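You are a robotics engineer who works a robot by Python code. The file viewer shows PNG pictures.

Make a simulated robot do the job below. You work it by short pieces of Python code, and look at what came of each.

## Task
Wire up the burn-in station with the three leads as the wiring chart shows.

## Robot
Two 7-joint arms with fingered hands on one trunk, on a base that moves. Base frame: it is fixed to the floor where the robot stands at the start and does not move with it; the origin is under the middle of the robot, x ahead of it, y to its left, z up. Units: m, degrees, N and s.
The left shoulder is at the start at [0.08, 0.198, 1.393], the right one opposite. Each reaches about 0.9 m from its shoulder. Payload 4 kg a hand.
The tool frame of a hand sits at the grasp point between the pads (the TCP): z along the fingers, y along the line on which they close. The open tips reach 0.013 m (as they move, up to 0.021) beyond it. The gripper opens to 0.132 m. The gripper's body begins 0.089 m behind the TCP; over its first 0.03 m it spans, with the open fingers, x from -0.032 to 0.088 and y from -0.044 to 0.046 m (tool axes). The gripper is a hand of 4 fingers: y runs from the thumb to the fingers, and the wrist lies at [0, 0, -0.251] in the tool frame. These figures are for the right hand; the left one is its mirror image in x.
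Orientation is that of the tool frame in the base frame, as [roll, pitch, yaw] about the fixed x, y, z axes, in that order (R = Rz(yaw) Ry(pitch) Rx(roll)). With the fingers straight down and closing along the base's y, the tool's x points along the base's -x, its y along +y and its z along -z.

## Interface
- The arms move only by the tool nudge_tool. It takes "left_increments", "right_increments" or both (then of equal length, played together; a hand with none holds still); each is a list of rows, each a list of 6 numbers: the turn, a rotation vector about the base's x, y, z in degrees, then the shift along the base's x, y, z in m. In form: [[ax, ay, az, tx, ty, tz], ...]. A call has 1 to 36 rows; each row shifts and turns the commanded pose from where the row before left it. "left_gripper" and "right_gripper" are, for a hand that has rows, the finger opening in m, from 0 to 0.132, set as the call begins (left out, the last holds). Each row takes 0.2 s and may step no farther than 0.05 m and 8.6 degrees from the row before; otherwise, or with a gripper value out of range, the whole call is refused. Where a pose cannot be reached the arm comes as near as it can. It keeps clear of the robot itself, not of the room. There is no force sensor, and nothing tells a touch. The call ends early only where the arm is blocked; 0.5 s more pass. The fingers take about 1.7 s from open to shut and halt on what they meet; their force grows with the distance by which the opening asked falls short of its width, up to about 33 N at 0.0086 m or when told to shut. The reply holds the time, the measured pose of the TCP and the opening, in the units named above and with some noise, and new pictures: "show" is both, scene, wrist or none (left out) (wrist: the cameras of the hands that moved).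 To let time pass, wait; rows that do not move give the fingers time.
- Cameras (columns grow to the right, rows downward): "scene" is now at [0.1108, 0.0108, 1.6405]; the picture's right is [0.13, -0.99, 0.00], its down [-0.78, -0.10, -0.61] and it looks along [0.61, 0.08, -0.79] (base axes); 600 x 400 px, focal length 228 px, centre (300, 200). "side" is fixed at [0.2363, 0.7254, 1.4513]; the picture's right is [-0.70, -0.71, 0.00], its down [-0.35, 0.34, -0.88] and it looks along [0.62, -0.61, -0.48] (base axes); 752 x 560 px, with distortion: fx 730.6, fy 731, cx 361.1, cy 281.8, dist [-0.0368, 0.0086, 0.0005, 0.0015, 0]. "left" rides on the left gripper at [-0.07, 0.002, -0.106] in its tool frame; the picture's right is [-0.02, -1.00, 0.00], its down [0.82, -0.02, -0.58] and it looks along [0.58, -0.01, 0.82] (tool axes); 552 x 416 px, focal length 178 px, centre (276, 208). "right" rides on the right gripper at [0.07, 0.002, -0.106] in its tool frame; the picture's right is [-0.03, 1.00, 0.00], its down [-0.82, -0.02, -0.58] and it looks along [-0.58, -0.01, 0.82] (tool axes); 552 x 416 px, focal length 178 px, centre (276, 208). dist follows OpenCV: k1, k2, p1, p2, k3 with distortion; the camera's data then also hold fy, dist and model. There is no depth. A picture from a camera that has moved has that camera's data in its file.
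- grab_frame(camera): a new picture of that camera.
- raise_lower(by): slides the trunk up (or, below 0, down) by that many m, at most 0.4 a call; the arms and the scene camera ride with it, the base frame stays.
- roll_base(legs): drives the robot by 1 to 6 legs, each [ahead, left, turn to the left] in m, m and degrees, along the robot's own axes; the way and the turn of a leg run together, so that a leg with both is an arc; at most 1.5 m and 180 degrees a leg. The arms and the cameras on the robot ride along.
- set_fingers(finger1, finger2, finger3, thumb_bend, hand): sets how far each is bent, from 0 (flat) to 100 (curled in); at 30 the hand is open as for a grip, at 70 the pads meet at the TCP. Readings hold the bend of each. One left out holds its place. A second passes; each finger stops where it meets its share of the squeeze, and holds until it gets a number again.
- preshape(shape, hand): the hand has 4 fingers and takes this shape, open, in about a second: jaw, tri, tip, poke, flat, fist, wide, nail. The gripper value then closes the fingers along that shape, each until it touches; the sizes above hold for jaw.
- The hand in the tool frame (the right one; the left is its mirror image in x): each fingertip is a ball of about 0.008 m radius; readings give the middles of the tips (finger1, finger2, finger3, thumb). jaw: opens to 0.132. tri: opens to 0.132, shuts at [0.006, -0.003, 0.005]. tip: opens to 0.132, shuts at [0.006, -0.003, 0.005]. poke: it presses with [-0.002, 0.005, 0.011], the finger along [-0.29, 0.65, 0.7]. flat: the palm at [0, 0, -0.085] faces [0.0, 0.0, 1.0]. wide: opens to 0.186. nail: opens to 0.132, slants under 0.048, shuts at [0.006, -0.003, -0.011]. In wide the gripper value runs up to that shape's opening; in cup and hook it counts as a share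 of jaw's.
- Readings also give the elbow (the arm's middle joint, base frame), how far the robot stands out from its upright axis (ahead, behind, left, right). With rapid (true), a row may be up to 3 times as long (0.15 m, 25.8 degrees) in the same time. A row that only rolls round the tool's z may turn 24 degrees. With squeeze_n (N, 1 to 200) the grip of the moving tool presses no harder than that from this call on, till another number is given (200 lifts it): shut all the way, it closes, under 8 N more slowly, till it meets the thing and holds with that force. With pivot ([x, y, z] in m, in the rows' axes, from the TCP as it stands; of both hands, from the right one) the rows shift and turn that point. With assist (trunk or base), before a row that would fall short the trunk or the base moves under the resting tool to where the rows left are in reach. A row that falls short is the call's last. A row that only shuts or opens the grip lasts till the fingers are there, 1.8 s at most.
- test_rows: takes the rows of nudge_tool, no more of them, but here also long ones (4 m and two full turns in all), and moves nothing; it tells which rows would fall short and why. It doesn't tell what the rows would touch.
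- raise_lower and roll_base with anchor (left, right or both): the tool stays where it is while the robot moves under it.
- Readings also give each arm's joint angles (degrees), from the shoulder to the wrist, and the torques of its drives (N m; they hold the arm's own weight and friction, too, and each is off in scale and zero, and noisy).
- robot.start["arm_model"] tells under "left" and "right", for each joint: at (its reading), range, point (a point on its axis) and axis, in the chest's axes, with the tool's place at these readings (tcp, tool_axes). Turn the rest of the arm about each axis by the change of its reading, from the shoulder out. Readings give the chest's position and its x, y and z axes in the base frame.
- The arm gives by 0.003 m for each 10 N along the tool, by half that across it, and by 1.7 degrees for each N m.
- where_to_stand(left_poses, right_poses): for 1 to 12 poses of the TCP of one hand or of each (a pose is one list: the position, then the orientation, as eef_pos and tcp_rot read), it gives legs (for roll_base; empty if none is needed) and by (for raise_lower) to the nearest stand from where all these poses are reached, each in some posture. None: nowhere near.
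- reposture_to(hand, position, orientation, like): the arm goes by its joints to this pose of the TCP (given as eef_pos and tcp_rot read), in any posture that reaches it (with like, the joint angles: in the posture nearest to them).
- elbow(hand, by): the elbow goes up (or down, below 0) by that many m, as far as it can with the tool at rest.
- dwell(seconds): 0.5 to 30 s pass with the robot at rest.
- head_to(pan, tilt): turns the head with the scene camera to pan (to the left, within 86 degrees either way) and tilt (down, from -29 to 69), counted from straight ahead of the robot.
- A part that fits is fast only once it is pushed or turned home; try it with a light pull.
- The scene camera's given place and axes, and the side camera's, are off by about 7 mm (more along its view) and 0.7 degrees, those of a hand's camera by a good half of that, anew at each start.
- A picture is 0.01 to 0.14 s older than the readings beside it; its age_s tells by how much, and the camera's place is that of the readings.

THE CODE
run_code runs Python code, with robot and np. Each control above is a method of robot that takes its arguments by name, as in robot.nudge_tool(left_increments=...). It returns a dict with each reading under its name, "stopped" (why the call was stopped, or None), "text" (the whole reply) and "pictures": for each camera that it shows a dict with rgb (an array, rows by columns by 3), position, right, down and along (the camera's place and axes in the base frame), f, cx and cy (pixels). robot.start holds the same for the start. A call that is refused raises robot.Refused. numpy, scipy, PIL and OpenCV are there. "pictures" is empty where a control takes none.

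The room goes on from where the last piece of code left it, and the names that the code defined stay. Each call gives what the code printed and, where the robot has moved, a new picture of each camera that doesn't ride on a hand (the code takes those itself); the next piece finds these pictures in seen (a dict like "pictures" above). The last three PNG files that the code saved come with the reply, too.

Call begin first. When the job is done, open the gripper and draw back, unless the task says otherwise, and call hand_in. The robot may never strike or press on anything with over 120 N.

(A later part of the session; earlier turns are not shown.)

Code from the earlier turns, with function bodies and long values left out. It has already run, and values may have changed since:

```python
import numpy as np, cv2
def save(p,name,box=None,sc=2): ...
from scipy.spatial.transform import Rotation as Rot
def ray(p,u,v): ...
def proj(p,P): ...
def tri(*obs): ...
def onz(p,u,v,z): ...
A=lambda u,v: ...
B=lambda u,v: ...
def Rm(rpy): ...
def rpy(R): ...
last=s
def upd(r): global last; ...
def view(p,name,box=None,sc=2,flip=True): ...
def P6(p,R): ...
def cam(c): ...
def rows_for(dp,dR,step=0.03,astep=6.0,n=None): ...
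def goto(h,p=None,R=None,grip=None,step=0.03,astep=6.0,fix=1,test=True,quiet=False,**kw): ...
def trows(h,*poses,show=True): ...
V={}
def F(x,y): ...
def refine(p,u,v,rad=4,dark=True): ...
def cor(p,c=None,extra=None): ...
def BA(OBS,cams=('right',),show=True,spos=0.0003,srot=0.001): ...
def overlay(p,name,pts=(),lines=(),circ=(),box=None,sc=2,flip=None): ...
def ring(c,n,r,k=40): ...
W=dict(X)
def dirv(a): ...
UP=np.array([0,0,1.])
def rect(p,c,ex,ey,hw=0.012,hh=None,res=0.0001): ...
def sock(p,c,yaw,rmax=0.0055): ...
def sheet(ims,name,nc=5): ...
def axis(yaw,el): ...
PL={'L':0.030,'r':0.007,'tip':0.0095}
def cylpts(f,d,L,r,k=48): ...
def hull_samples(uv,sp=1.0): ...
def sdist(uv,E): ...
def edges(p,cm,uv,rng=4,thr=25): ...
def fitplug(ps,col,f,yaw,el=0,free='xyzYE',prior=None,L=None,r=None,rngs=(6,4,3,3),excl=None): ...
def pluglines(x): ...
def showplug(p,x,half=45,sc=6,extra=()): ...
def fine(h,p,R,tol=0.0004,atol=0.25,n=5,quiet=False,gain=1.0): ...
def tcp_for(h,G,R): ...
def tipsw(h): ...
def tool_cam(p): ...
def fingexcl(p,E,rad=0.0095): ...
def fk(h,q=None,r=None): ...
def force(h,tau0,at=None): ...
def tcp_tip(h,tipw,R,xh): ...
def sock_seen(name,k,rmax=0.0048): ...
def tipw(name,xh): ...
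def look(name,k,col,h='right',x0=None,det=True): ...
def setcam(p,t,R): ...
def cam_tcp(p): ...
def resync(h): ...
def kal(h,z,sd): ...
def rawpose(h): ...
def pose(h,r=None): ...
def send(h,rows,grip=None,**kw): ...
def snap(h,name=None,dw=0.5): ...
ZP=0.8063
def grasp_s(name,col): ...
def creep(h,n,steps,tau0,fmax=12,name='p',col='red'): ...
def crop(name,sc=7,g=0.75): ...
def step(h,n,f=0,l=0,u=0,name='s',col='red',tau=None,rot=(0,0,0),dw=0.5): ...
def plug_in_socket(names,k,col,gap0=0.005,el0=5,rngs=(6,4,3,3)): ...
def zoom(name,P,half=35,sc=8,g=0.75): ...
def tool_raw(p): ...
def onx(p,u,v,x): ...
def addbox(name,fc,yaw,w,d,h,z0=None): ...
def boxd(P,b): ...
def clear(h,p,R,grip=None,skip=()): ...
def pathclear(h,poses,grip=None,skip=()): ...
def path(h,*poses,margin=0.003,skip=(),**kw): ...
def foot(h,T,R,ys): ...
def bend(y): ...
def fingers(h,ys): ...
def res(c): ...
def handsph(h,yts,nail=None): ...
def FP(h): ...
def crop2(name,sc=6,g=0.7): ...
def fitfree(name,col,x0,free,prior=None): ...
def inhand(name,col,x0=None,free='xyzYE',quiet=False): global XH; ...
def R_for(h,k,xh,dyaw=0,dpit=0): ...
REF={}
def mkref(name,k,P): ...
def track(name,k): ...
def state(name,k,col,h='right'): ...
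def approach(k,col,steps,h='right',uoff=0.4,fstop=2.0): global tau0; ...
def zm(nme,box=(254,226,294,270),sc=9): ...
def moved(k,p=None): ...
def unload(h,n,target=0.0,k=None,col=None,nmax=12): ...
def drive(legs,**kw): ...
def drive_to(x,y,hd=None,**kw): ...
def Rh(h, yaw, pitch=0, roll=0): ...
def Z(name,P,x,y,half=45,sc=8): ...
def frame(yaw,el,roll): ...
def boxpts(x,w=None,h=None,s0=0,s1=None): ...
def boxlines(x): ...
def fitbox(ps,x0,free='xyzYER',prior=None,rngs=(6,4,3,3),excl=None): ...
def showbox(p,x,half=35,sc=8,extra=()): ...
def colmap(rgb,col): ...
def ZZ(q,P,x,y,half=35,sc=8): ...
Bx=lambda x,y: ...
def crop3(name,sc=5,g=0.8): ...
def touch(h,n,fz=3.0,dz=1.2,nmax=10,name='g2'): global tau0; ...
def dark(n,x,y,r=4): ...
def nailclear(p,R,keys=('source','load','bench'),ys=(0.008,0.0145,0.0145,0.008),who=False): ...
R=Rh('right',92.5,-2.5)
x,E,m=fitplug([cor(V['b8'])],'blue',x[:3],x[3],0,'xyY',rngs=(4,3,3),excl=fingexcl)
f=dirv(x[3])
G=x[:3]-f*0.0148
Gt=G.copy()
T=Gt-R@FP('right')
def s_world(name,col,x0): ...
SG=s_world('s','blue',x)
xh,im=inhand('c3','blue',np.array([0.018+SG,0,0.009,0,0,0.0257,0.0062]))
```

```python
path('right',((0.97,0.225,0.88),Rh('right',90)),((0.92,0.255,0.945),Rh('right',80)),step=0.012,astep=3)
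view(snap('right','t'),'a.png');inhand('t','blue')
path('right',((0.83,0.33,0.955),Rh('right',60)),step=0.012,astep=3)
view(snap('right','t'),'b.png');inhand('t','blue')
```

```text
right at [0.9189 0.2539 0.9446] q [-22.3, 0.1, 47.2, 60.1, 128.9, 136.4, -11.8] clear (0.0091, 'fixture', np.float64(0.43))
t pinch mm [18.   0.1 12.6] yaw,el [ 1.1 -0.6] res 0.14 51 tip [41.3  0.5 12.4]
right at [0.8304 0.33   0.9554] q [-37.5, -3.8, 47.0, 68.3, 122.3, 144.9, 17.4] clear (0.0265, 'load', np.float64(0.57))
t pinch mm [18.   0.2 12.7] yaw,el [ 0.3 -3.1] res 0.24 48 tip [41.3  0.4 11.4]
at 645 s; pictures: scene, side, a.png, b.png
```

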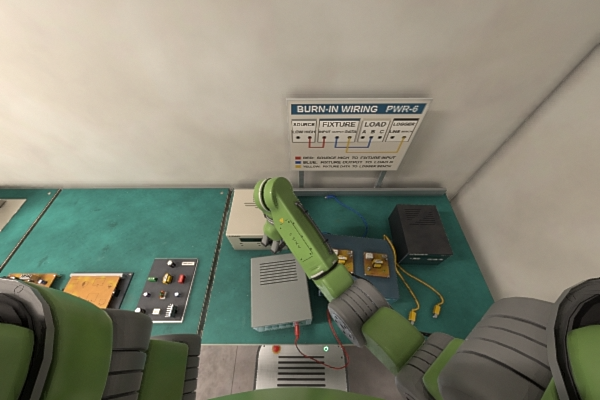

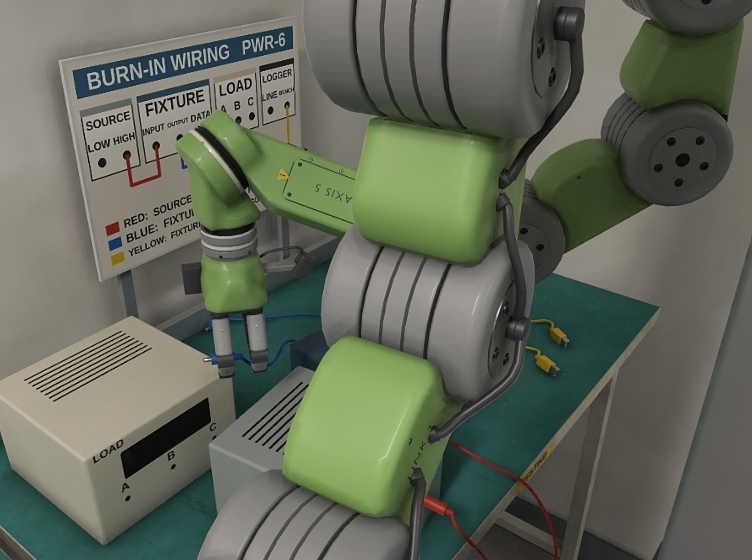

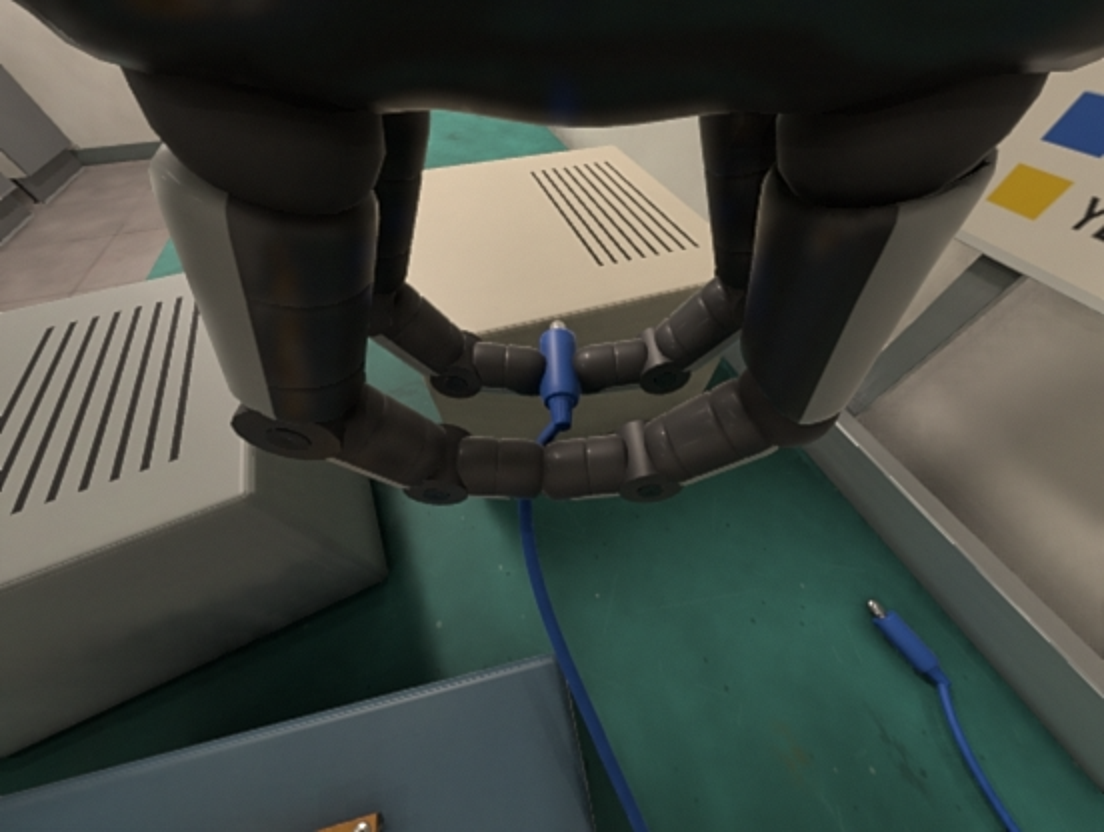

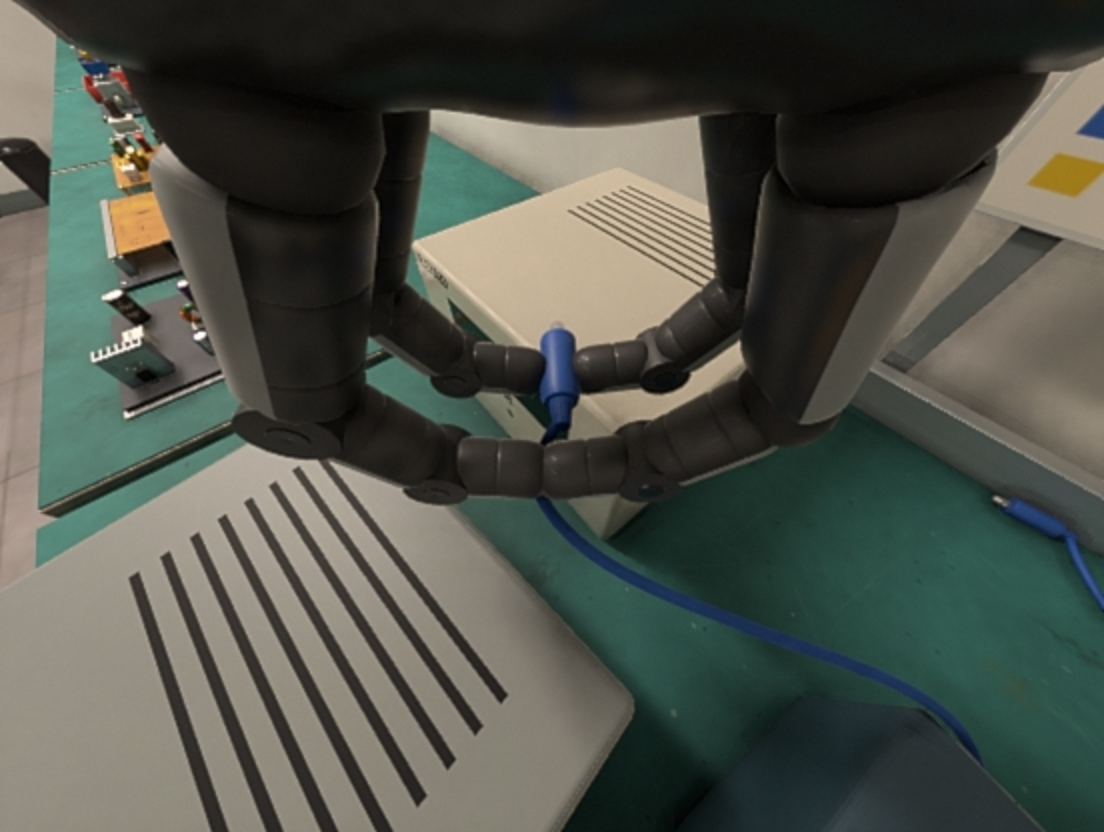

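```python
def sidecam():
    sd=dict(cam('side'));sd['h']='side';return cor(sd)
def inhand_world(name,xh):
    t,R=V[name]['tcp'];M=R@Rh(V[name]['h'],0).T;a=M@axis(xh[3],xh[4]);f=t+M@xh[:3]
    return np.array([*f,np.degrees(np.arctan2(a[1],a[0])),np.degrees(np.arcsin(a[2])),xh[5],xh[6]])
q=sidecam();xw=inhand_world('t',XH);t,R=pose('right');tp=tipsw('right')
L=pluglines(xw)+[ring(a,q['along'],0.008) for a in tp]
u,v=proj(q,tp.mean(0));bx=(u-55,v-45,u+55,v+35)
sheet([overlay(q,None,lines=L,box=bx,sc=7),overlay(q,None,box=bx,sc=7)],'a.png',nc=2)
print(onz(cor(V['t']),*F(1008,503),ZP),onz(cor(V['t']),*F(1060,530),ZP))
```

```text
[1.1311 0.1896 0.8063] [1.1392 0.1615 0.8063]
at 645 s; pictures: a.png
```

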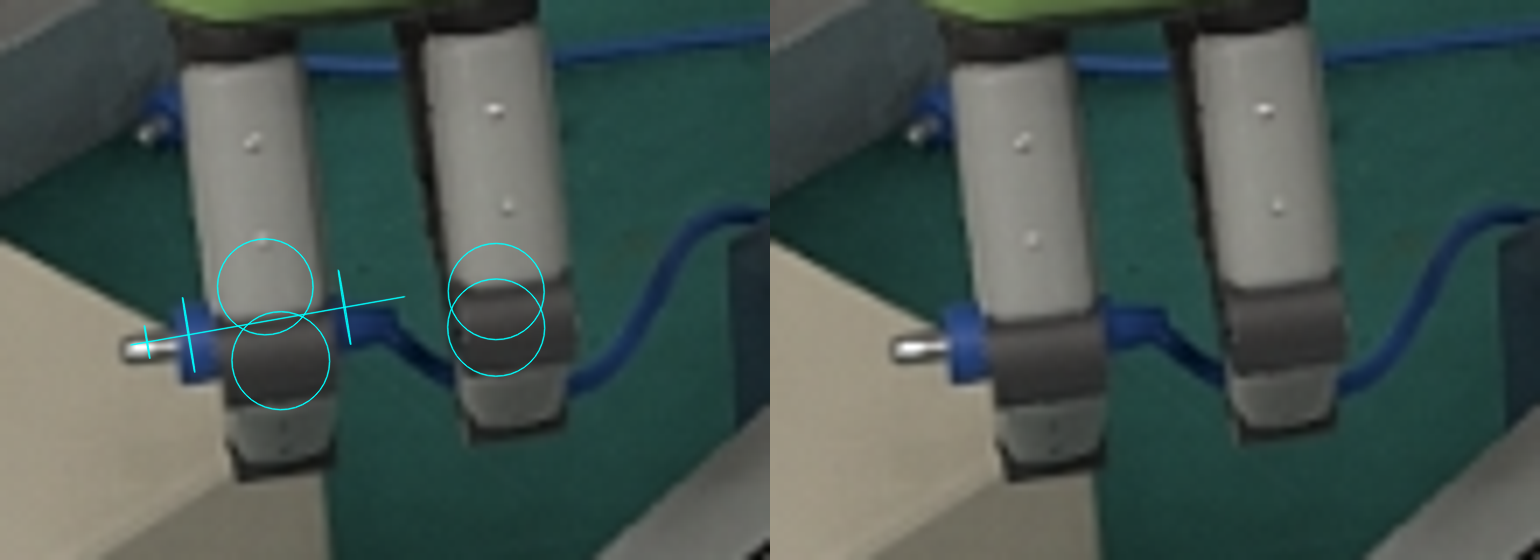

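```python
SG=0.015
path('right',((0.838,0.40,0.945),Rh('right',35)),((0.83,0.46,0.94),Rh('right',15)),step=0.012,astep=3)
view(snap('right','t'),'a.png');inhand('t','blue')
path('right',((0.79,0.475,0.935),Rh('right',8,2,8)),step=0.008,astep=3)
view(snap('right','t'),'b.png');inhand('t','blue')
```

```text
right at [0.8291 0.4584 0.9404] q [-47.6, 25.9, 19.9, 58.1, 132.2, 131.0, 82.2] clear (0.0156, 'load', np.float64(2.0))
t pinch mm [18.  -0.  10.5] yaw,el [0.1 2.5] res 0.2 51 tip [42.5  0.  11.5]
right at [0.7905 0.4744 0.9344] q [-54.9, 29.8, 17.5, 53.2, 124.3, 133.6, 93.5] clear (0.0151, 'load', np.float64(0.14))
t pinch mm [18.   0.  10.6] yaw,el [0.4 2.2] res 0.16 49 tip [42.5  0.2 11.5]
at 652 s; pictures: scene, side, a.png, b.png
```

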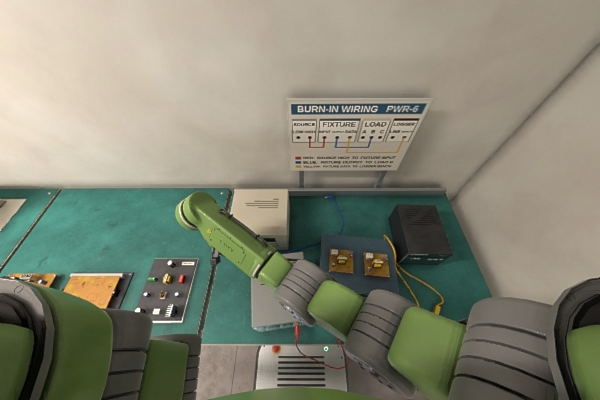

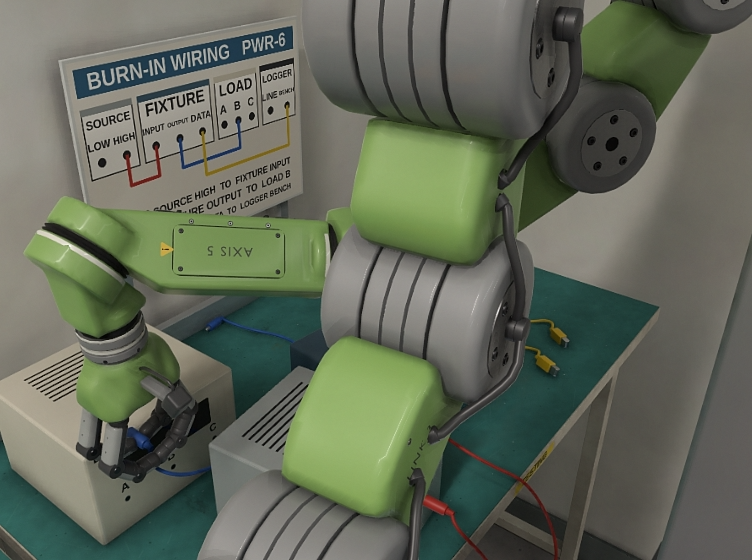

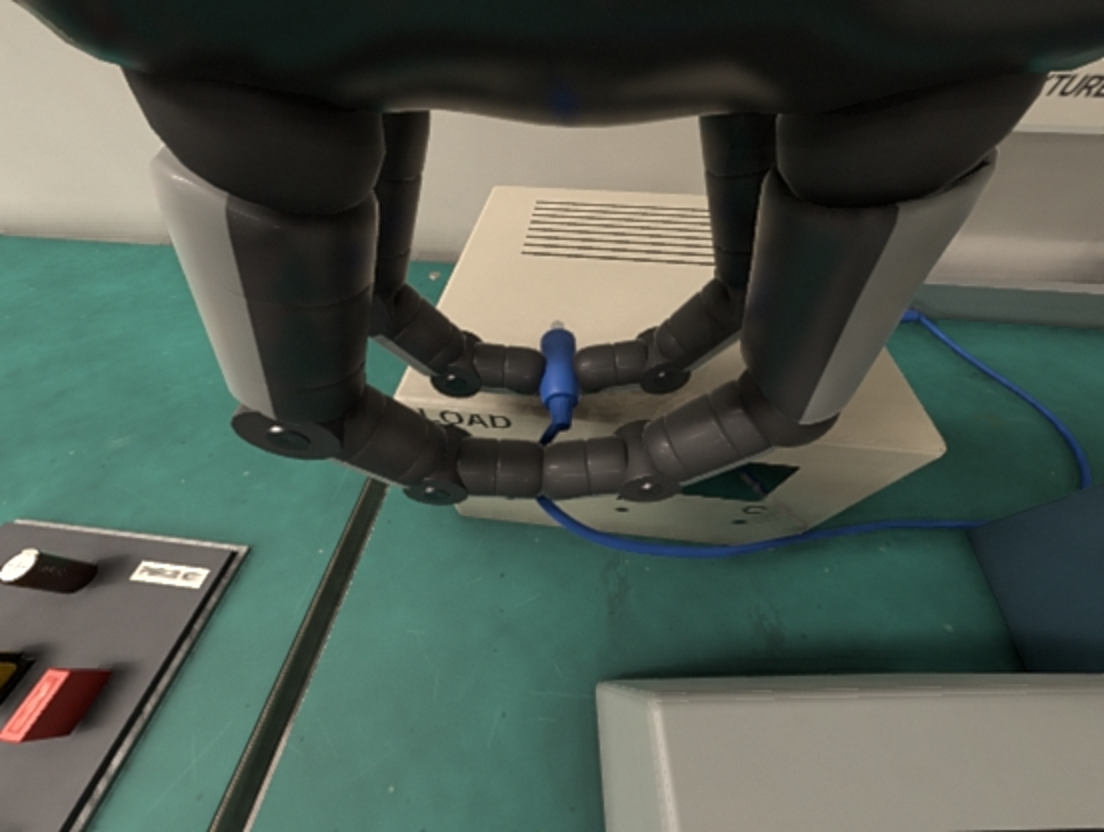

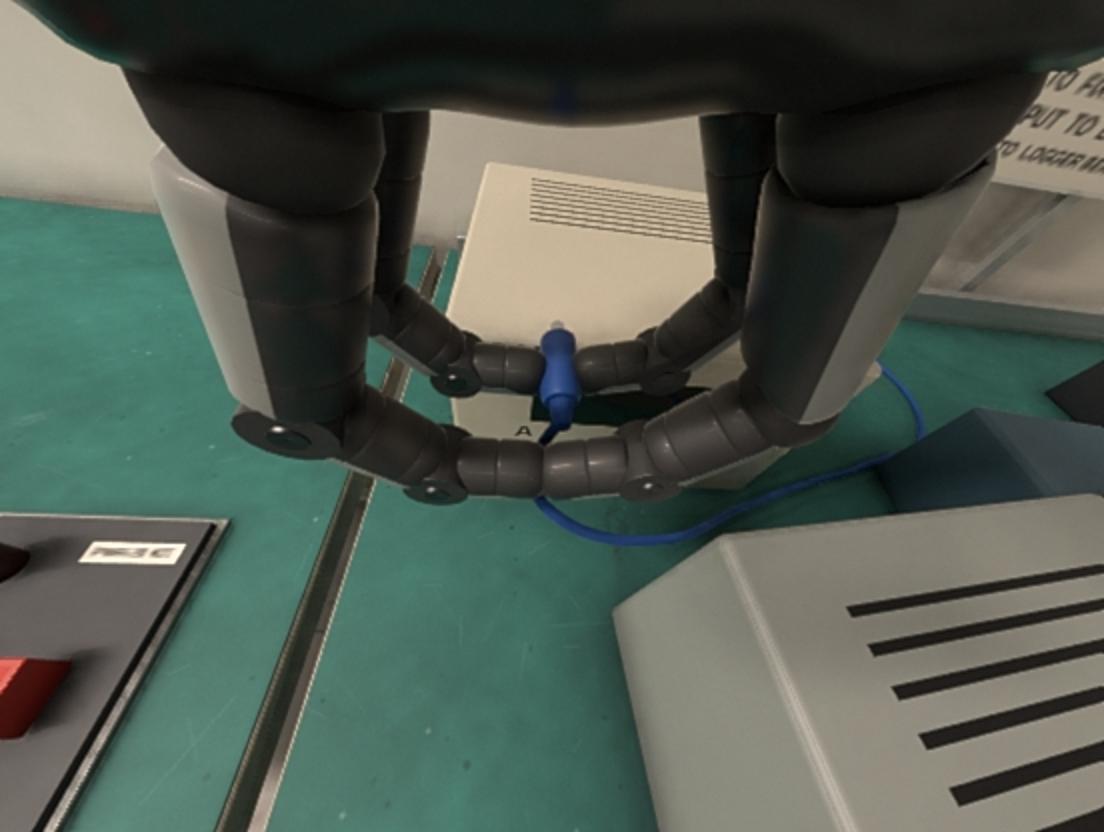

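```python
n=dirv(7.8);lB=dirv(97.8);ys=(0.011,0.0115,0.0115,0.0)
def RB(dy,pit,roll): return Rh('right',7.8+dy,pit,roll)
res_=[]
for dy in(-2,0,2):
 for roll in (-5,0,5,10,15,20):
  for pit in (-2,-1,0,1,2,3):
    R=RB(dy,pit,roll)
    a=nailclear(tcp_tip('right',W['B']-n*0.0015,R,XH),R,ys=ys);b=nailclear(tcp_tip('right',W['B']+n*0.0095,R,XH),R,ys=ys)
    res_.append((min(a['source'],b['load']),dy,roll,pit,a['source'],b['load']))
for r in sorted(res_)[::-1][:16]: print(r)
for dy,pit,roll in[(0,0,0),(0,1,3),(0,2,15)]:
    R=RB(dy,pit,roll);print(dy,pit,roll)
    nailclear(tcp_tip('right',W['B']-n*0.0015,R,XH),R,('source',),ys=ys,who=True);nailclear(tcp_tip('right',W['B']+n*0.0095,R,XH),R,('load',),ys=ys,who=True)
```

```text
(2.2, 2, 15, 1, 2.5, 2.2)
(1.8, 2, 5, 0, 3.2, 1.8)
(1.5, 0, 15, 2, 1.5, 2.3)
(1.3, 2, 5, 1, 1.3, 3.1)
(1.2, 2, 0, 0, 1.2, 1.2)
(1.1, 2, 10, 1, 1.1, 2.5)
(1.0, 0, 0, -1, 2.4, 1.0)
(0.9, 2, 10, 0, 3.1, 0.9)
(0.9, 0, 10, 1, 2.1, 0.9)
(0.9, 0, 5, 1, 0.9, 1.9)
(0.7, 2, 20, 3, 1.0, 0.7)
(0.7, 2, 15, 0, 4.3, 0.7)
(0.7, 0, 20, 3, 1.2, 0.7)
(0.7, 0, 15, 1, 2.6, 0.7)
(0.7, -2, 20, 3, 1.0, 0.7)
(0.6, 2, 20, 2, 2.9, 0.6)
0 0 0
source 0.5 [ 0.019 -0.031 -0.104  0.015]
load 2.1 [-0.019  0.031 -0.104  0.015]
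0 1 3
source -0.0 [ 0.019 -0.031 -0.104  0.015]
load 2.4 [-0.019  0.031 -0.104  0.015]
0 2 15
source 1.5 [ 0.019 -0.01  -0.104  0.015]
load 2.3 [-0.019  0.031 -0.104  0.015]
at 652 s; pictures: none, as the robot has not moved
```

```python
def npath(*poses,ys=(0.011,0.0115,0.0115,0.0),m=1.0,keys=('source','load','bench'),**kw):
    p0,R0=pose('right');worst=(99,)
    for i,(p,R) in enumerate(poses):
        rv=Rot.from_matrix(R@R0.T).as_rotvec()
        for t in np.linspace(0,1,15)[1:]:
            pp=p0+(np.array(p)-p0)*t;RR=Rot.from_rotvec(rv*t).as_matrix()@R0
            c=nailclear(pp,RR,keys,ys);k=min(c,key=c.get)
            if c[k]<worst[0]: worst=(c[k],k,round(i+t,2))
        p0,R0=np.array(p),R
    print('clear',worst)
    if worst[0]<m: raise RuntimeError('too near')
    return path('right',*poses,margin=-1,**kw)
R=RB(1.5,0,15)
P1=tcp_tip('right',W['B']-n*0.006+lB*0.035+UP*0.07,R,XH);P2=tcp_tip('right',W['B']-n*0.006+lB*0.03+UP*0.0,R,XH)
print(P1,P2,pose('right')[0])
npath((P1,R),step=0.006,astep=2)
view(snap('right','t'),'a.png');inhand('t','blue')
npath((P2,R),step=0.006,astep=2)
view(snap('right','t'),'b.png');inhand('t','blue');print(last['right_elbow'],last['chest position'])
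```

```text
[0.7957 0.4494 0.9035] [0.7964 0.4445 0.8335] [0.7905 0.475  0.9336]
clear (5.7, 'source', np.float64(1.0))
right at [0.7951 0.4496 0.903 ] q [-54.6, 34.1, 13.0, 45.6, 122.4, 132.2, 92.9] clear (0.0046, 'source', np.float64(1.0))
t pinch mm [18.  0. 11.] yaw,el [0.5 1.2] res 0.25 51 tip [42.5  0.3 11.5]
clear (3.1, 'source', np.float64(0.57))
right at [0.7969 0.445  0.8335] q [-54.2, 43.0, -0.8, 36.6, 135.2, 110.6, 107.3] clear (-0.0001, 'source', np.float64(0.5))
t pinch mm [18.  -0.1 10.8] yaw,el [0.4 2.2] res 0.13 48 tip [42.5  0.1 11.7]
[0.6488, 0.2478, 1.1738] [0.4225, 0.2163, 1.3948]
at 658 s; pictures: scene, side, a.png, b.png
```

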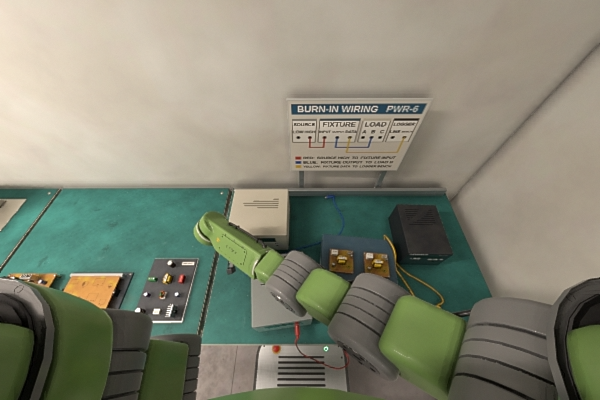

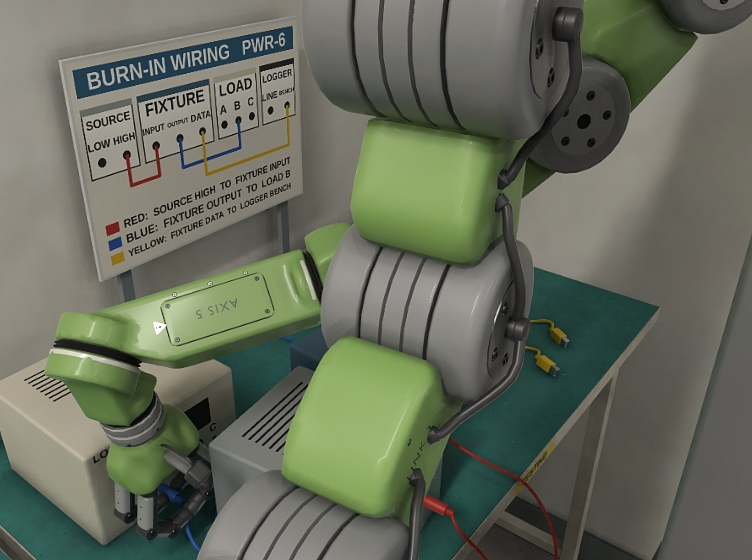

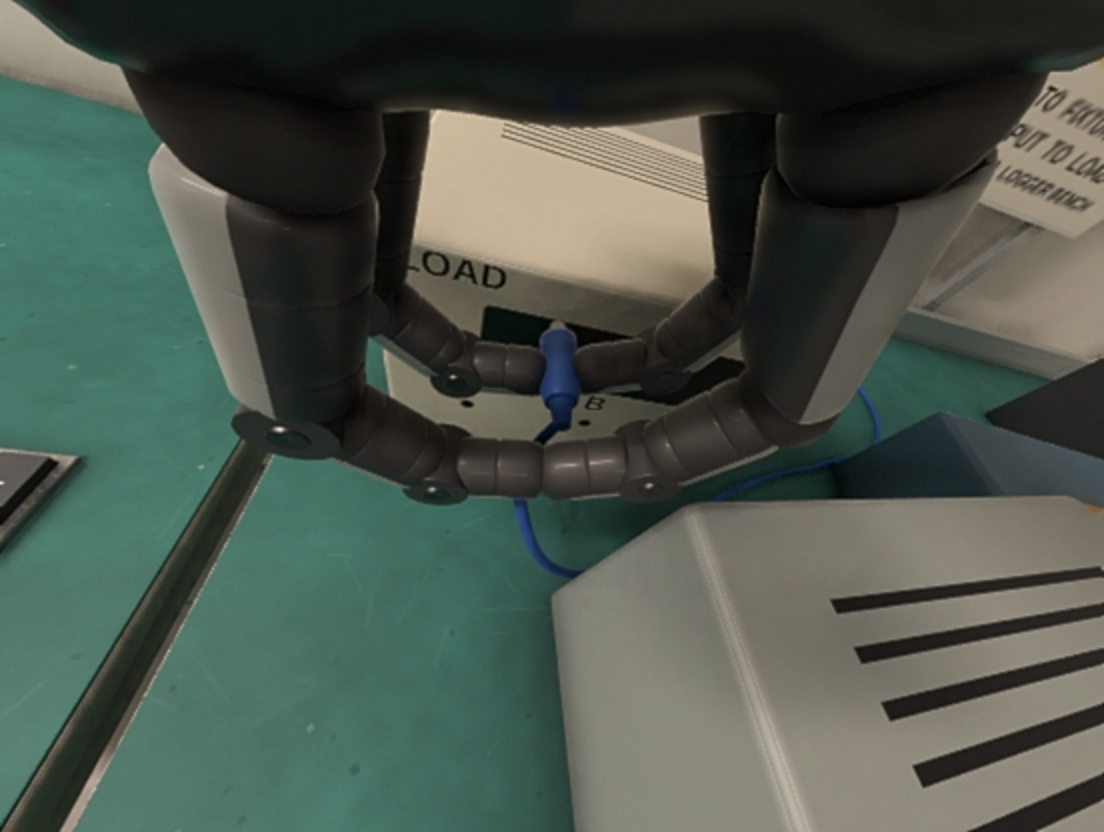

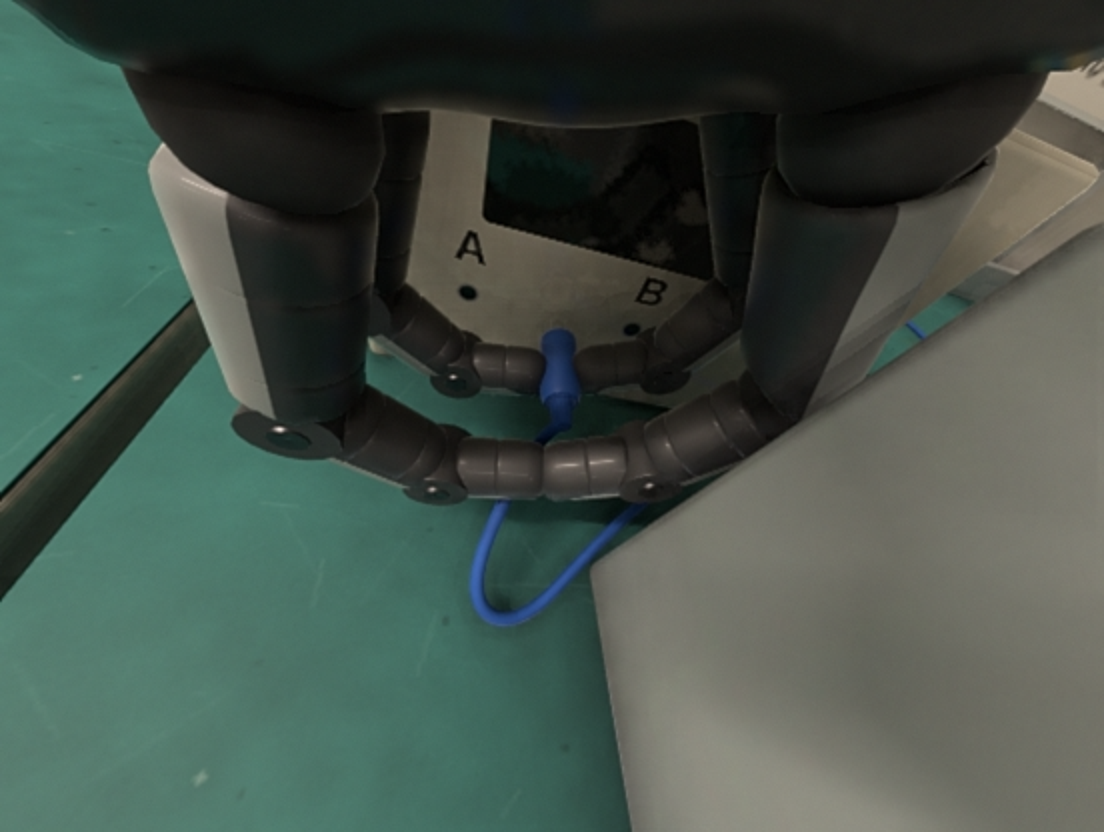

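```python
snap('right','B1',1.0);q=cor(V['B1'])
uB=dark('B1',632,329,6);uA=dark('B1',468,292,6)
for nm,u in(('B',uB),('A',uA)):
    o,d=ray(q,*u);Pp=o+d*((W['B']-o)@n)/(d@n);print(nm,'on z',onz(q,*u,0.8446),'on panel',Pp,(Pp-W['B'])@lB)
S,P,fq,im=sock_seen('B1','B');print(S,P,fq)
o,d=ray(q,*uB);Pp=o+d*((W['B']-o)@n)/(d@n)
mkref('B1','B',Pp);print(track('B1','B'))
state('B1','B','blue')
sheet([im,np.repeat(cv2.resize(REF['B'],(241,241))[...,None],3,2).astype(np.uint8)],'a.png',nc=2);view(V['B1'],'b.png',box=(216,200,336,290),sc=8)
```

```text
B on z [0.8487 0.4242 0.8446] on panel [0.848  0.4245 0.8451] -0.001152672966728765
A on z [0.8404 0.4893 0.8446] on panel [0.8391 0.489  0.8456] 0.06400090838291807
[0.8489 0.4248 0.8446] [0.8479 0.4251 0.8454] 0.04133625701069832
(array([0.8488, 0.4241, 0.8446]), 0.9578834772109985)
   tip->sock [  6.  -31.9  -0.4] match 0.96 plug yaw/el 2.1 2.6 pinch [18.  -0.  10.7]
at 659 s; pictures: scene, side, a.png, b.png
```

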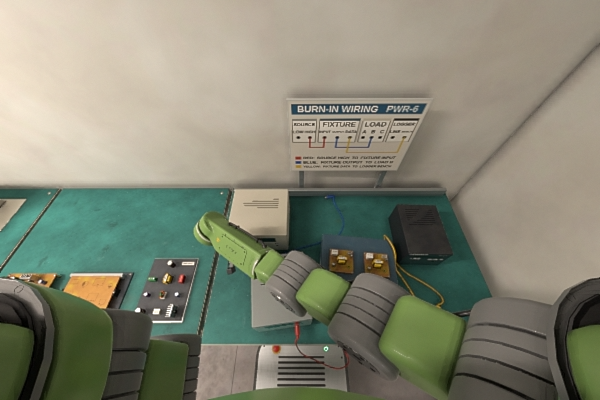

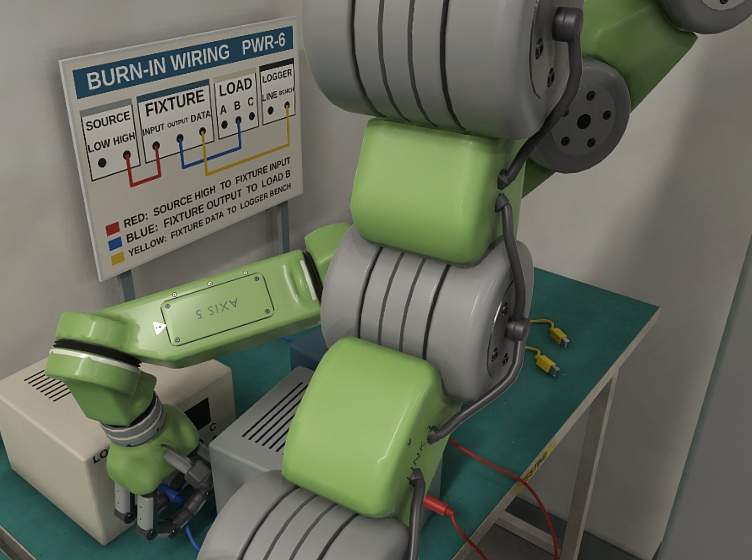

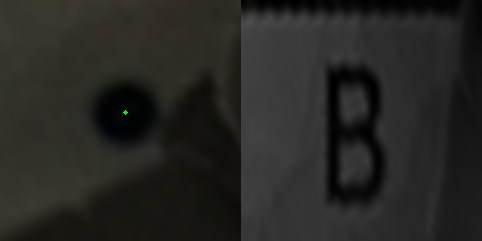

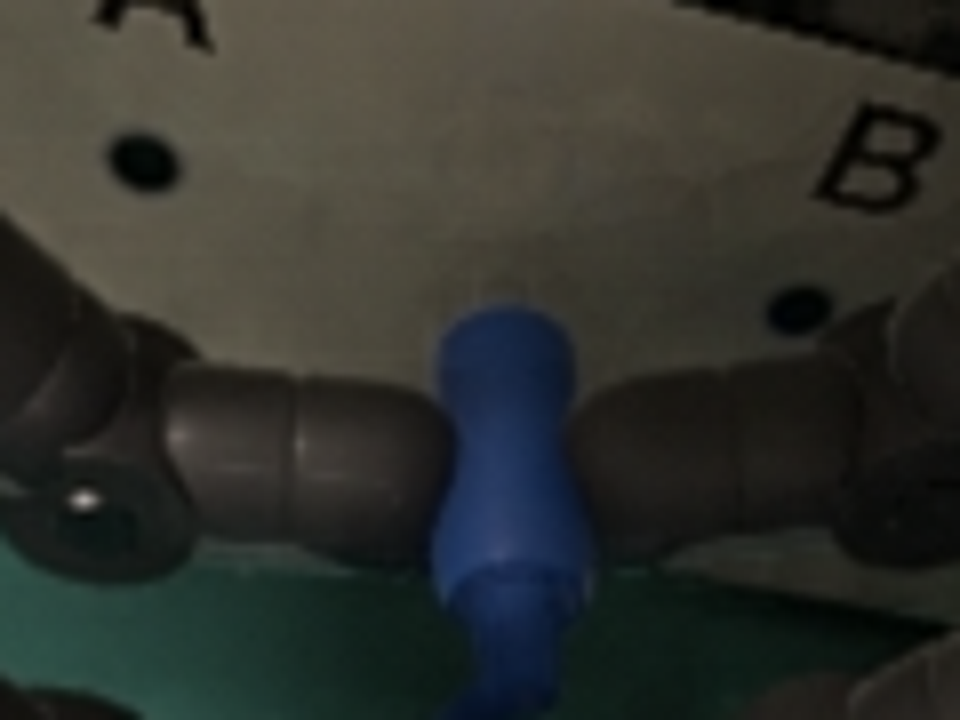

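```python
mkref('B1','B',P);W['B']=np.array([0.8484,0.4250,0.8447]);mkref('B1','B',P)
state('B1','B','blue');tau0=np.array(last['right_joint torques'])
def nc_now(): t,R=pose('right');print('   model',nailclear(t,R,ys=ys))
for f_,l_ in[(2.0,-8),(0.5,-8),(0.3,-8),(0,-6)]:
    Fl=step('right',n,f_,l_,0,'s',col=None);e=state('s','B','blue');nc_now()
    if np.linalg.norm(Fl)>4: break
view(V['s'],'a.png',box=(216,200,336,290),sc=8)
```

```text
tip->sock [  6.3 -31.3  -0.4] match 0.96 plug yaw/el 2.3 3.0 pinch [18.  -0.  10.6]
s tcp [0.7997 0.4374 0.8341] F [-0.1  0.3  0.2] [-17.7  11.3 -12.  -18.3 -10.8 -12. ]
   tip->sock [  4.  -22.5  -1. ] match 0.9 plug yaw/el 2.5 2.9 pinch [18.   0.  10.7]
   model {'source': 4.3, 'load': 4.2, 'bench': 30.5}
s tcp [0.8009 0.4293 0.8342] F [-0.1 -0.1  0.9] [-17.7  11.3 -12.  -18.3 -10.8 -12. ]
   tip->sock [  4.1 -14.4  -1.1] match 0.9 plug yaw/el 2.3 2.9 pinch [18.  -0.  10.7]
   model {'source': 3.5, 'load': 4.3, 'bench': 30.5}
s tcp [0.8019 0.4215 0.8334] F [ 0.1 -0.5  1.2] [-17.7  11.3 -12.  -18.3 -10.8 -12. ]
   tip->sock [ 5.  -6.7 -0. ] match 0.91 plug yaw/el 2.5 1.9 pinch [18.   0.  10.8]
   model {'source': 2.5, 'load': 3.6, 'bench': 29.7}
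s tcp [0.8029 0.4153 0.8337] F [ 0.1 -0.   1.1] [-17.7  11.3 -12.  -18.3 -10.8 -12. ]
   tip->sock [ 4.  -0.5 -0.4] match 0.9 plug yaw/el 2.1 2.0 pinch [18.   0.  10.9]
   model {'source': 1.7, 'load': 4.0, 'bench': 30.1}
at 665 s; pictures: scene, side, a.png
```

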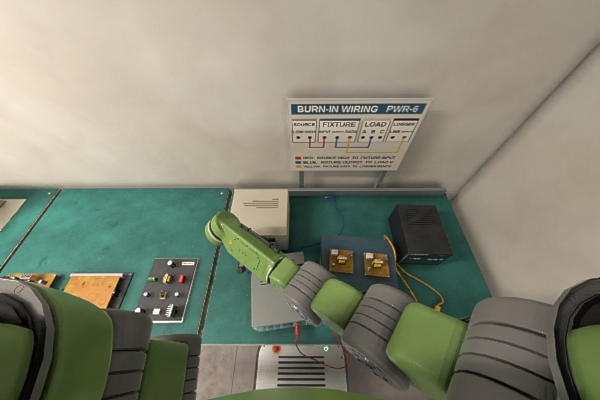

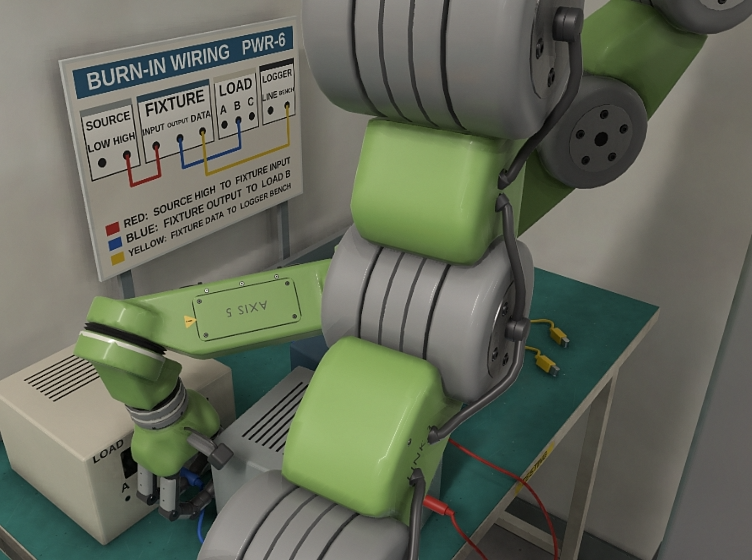

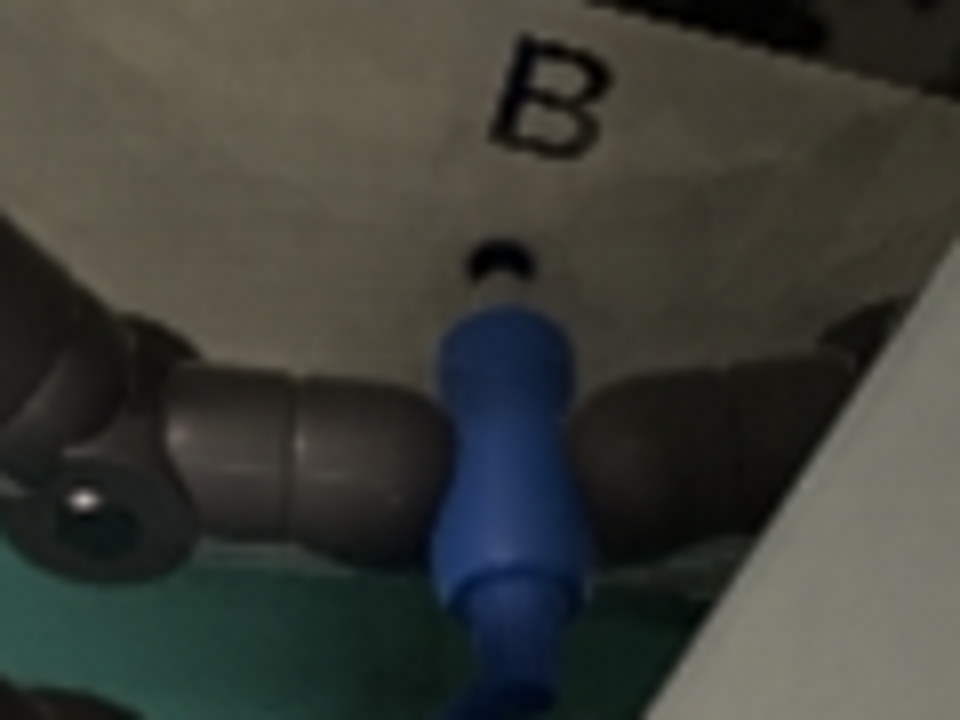

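```python
tau0=np.array(last['right_joint torques']);nm=[]
for i in range(7):
    Fl=step('right',n,1.5,-0.3 if i==0 else 0,0,f'a{i}',col=None);e=state(f'a{i}','B','blue');nm.append(f'a{i}')
    if np.linalg.norm(Fl)>4: break
nc_now()
sheet([zm(k) for k in nm],'a.png',nc=4)
```

```text
a0 tcp [0.8046 0.4156 0.834 ] F [-0.3 -0.1  0. ] [-17.7  11.3 -12.  -18.3 -10.8 -12. ]
   tip->sock [ 3.1 -0.5 -0.7] match 0.91 plug yaw/el 2.1 2.2 pinch [18.  -0.  10.7]
a1 tcp [0.806  0.415  0.8342] F [-0.2 -0.2 -0.1] [-17.7  11.3 -12.  -18.3 -10.8 -12. ]
   tip->sock [ 1.5  0.7 -0.9] match 0.91 plug yaw/el 1.8 2.2 pinch [18.  -0.1 10.8]
a2 tcp [0.8073 0.4154 0.8344] F [-0.4 -0.2  0.3] [-17.7  11.3 -12.  -18.3 -10.8 -12. ]
   tip->sock [ 0.7  0.3 -1.1] match 0.91 plug yaw/el 2.2 2.0 pinch [18.  -0.  10.8]
a3 tcp [0.8087 0.416  0.8343] F [-0.1 -0.3 -0.2] [-17.7  11.3 -12.  -18.3 -10.8 -12. ]
   tip->sock [-1.5 -0.3 -1.5] match 0.9 plug yaw/el 1.9 3.3 pinch [18.  -0.  10.7]
a4 tcp [0.81   0.4158 0.8346] F [-3.2 -0.4 -0.7] [-17.7  11.3 -12.  -18.3 -10.8 -12. ]
   tip->sock [-1.9 -0.   0.6] match 0.91 plug yaw/el 0.8 -2.0 pinch [18.  -0.  10.7]
a5 tcp [0.811  0.4159 0.8342] F [-4.4 -0.4 -0.4] [-17.7  11.3 -12.  -18.3 -10.8 -12. ]
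   tip->sock [-2.7 -0.2  0.2] match 0.91 plug yaw/el 1.9 0.8 pinch [18.   0.  10.3]
   model {'source': 5.8, 'load': 4.2, 'bench': 30.5}
at 671 s; pictures: scene, side, a.png
```

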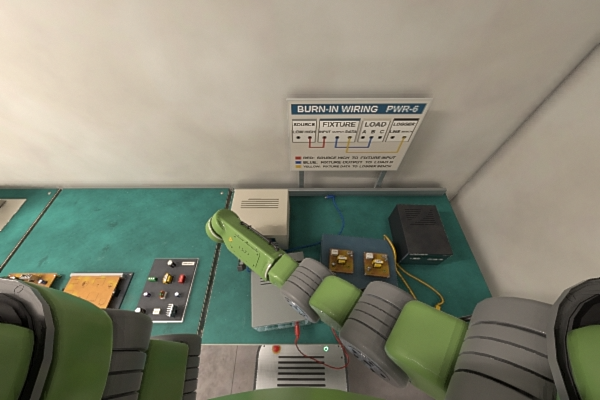

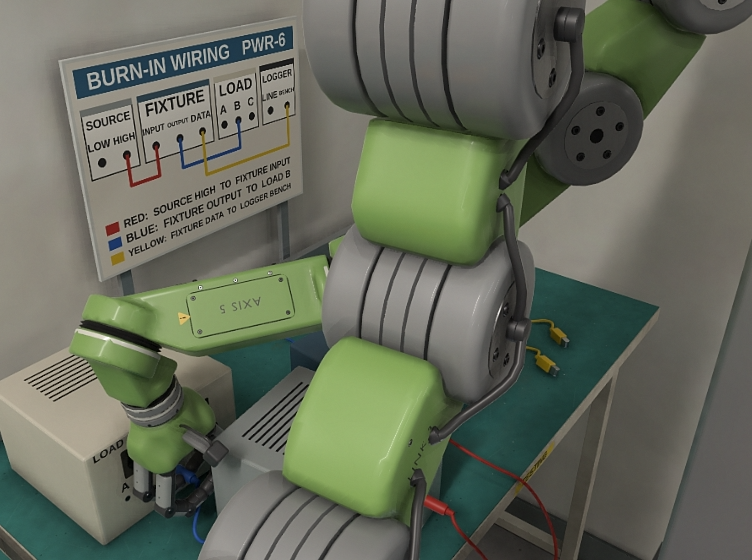

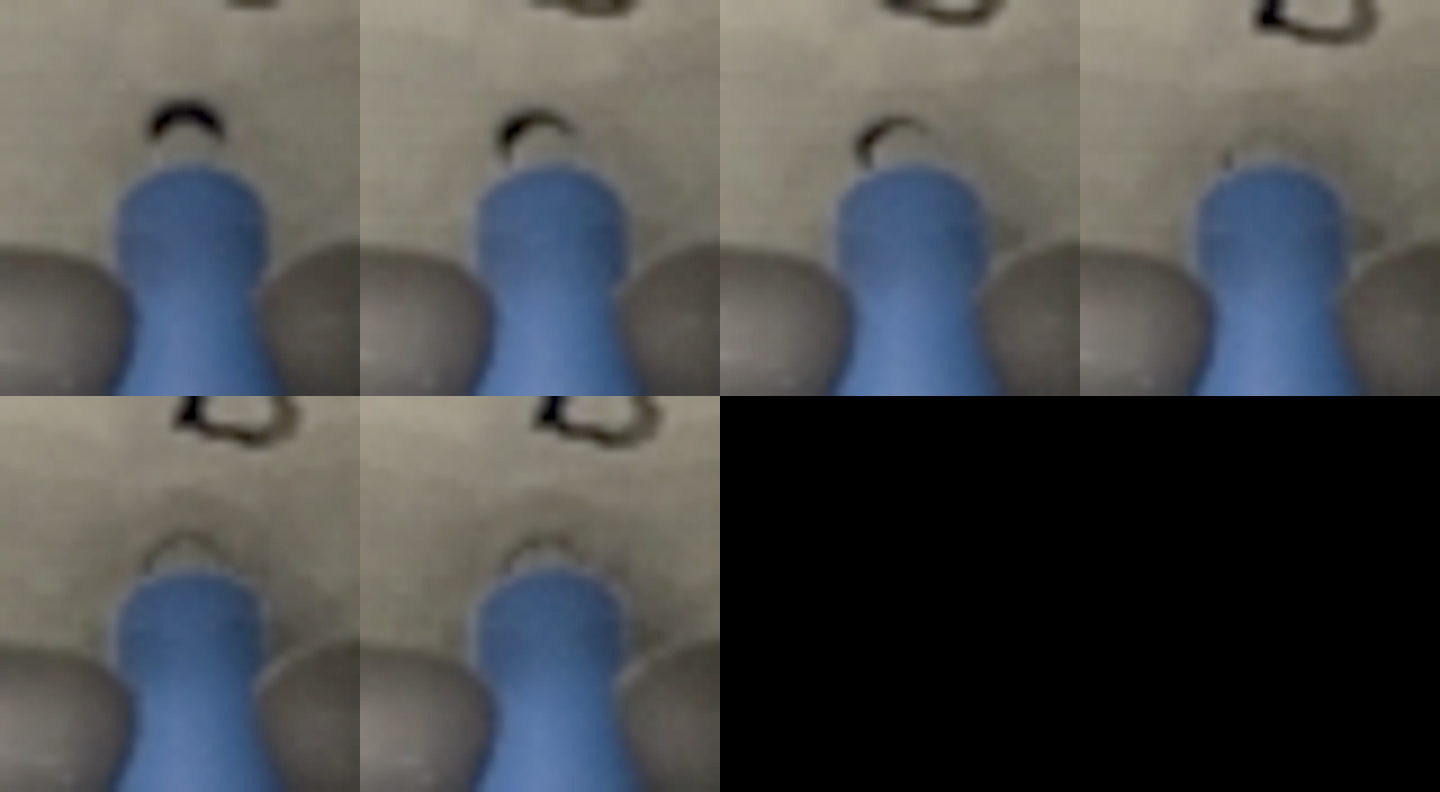

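```python
yt=pose('right')[1][:,1]
for i in range(4):
    rot=-yt*0.5 if i<3 else np.zeros(3)
    Fl=step('right',n,2.0,0,-0.2 if i<3 else 0,f'p{i}',col=None,rot=rot);e=state(f'p{i}','B','blue');nc_now()
    if abs(Fl[0])>16 or np.linalg.norm(Fl[1:])>5: break
t,R=pose('right');print('z axis along n',np.degrees(np.arcsin(R[:,2]@n)))
sheet([crop3(f'p{j}') for j in range(i+1)],'a.png',nc=4)
```

```text
p0 tcp [0.8126 0.416  0.8335] F [-6.3  0.8 -0.7] [-17.7  11.3 -12.  -18.3 -10.8 -12. ]
   tip->sock [-4.4  0.   0.5] match 0.91 plug yaw/el 2.9 1.9 pinch [18.  -0.  10.2]
   model {'source': 5.0, 'load': 3.5, 'bench': 29.7}
p1 tcp [0.8135 0.416  0.8334] F [-7.6  0.4 -0.2] [-17.7  11.3 -12.  -18.3 -10.8 -12. ]
   tip->sock [-4.4 -0.2 -0.2] match 0.91 plug yaw/el 3.1 3.1 pinch [18.   0.  10.1]
   model {'source': 3.7, 'load': 4.4, 'bench': 29.6}
p2 tcp [0.8143 0.416  0.8328] F [-9.8  0.1  0.2] [-17.7  11.3 -12.  -18.3 -10.8 -12. ]
   tip->sock [-5.  -0.3 -0.4] match 0.92 plug yaw/el 3.3 5.5 pinch [18.   0.1  9.8]
   model {'source': 2.6, 'load': 4.2, 'bench': 28.9}
p3 tcp [0.8154 0.4166 0.832 ] F [-13.3  -0.2   1.2] [-17.7  11.3 -12.  -18.3 -10.8 -12. ]
   tip->sock [-6.9 -0.2  0.5] match 0.92 plug yaw/el 3.2 5.7 pinch [18.  -0.   9.6]
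   model {'source': 2.2, 'load': 3.3, 'bench': 28.1}
z axis along n 1.888355263898621
at 675 s; pictures: scene, side, a.png
```

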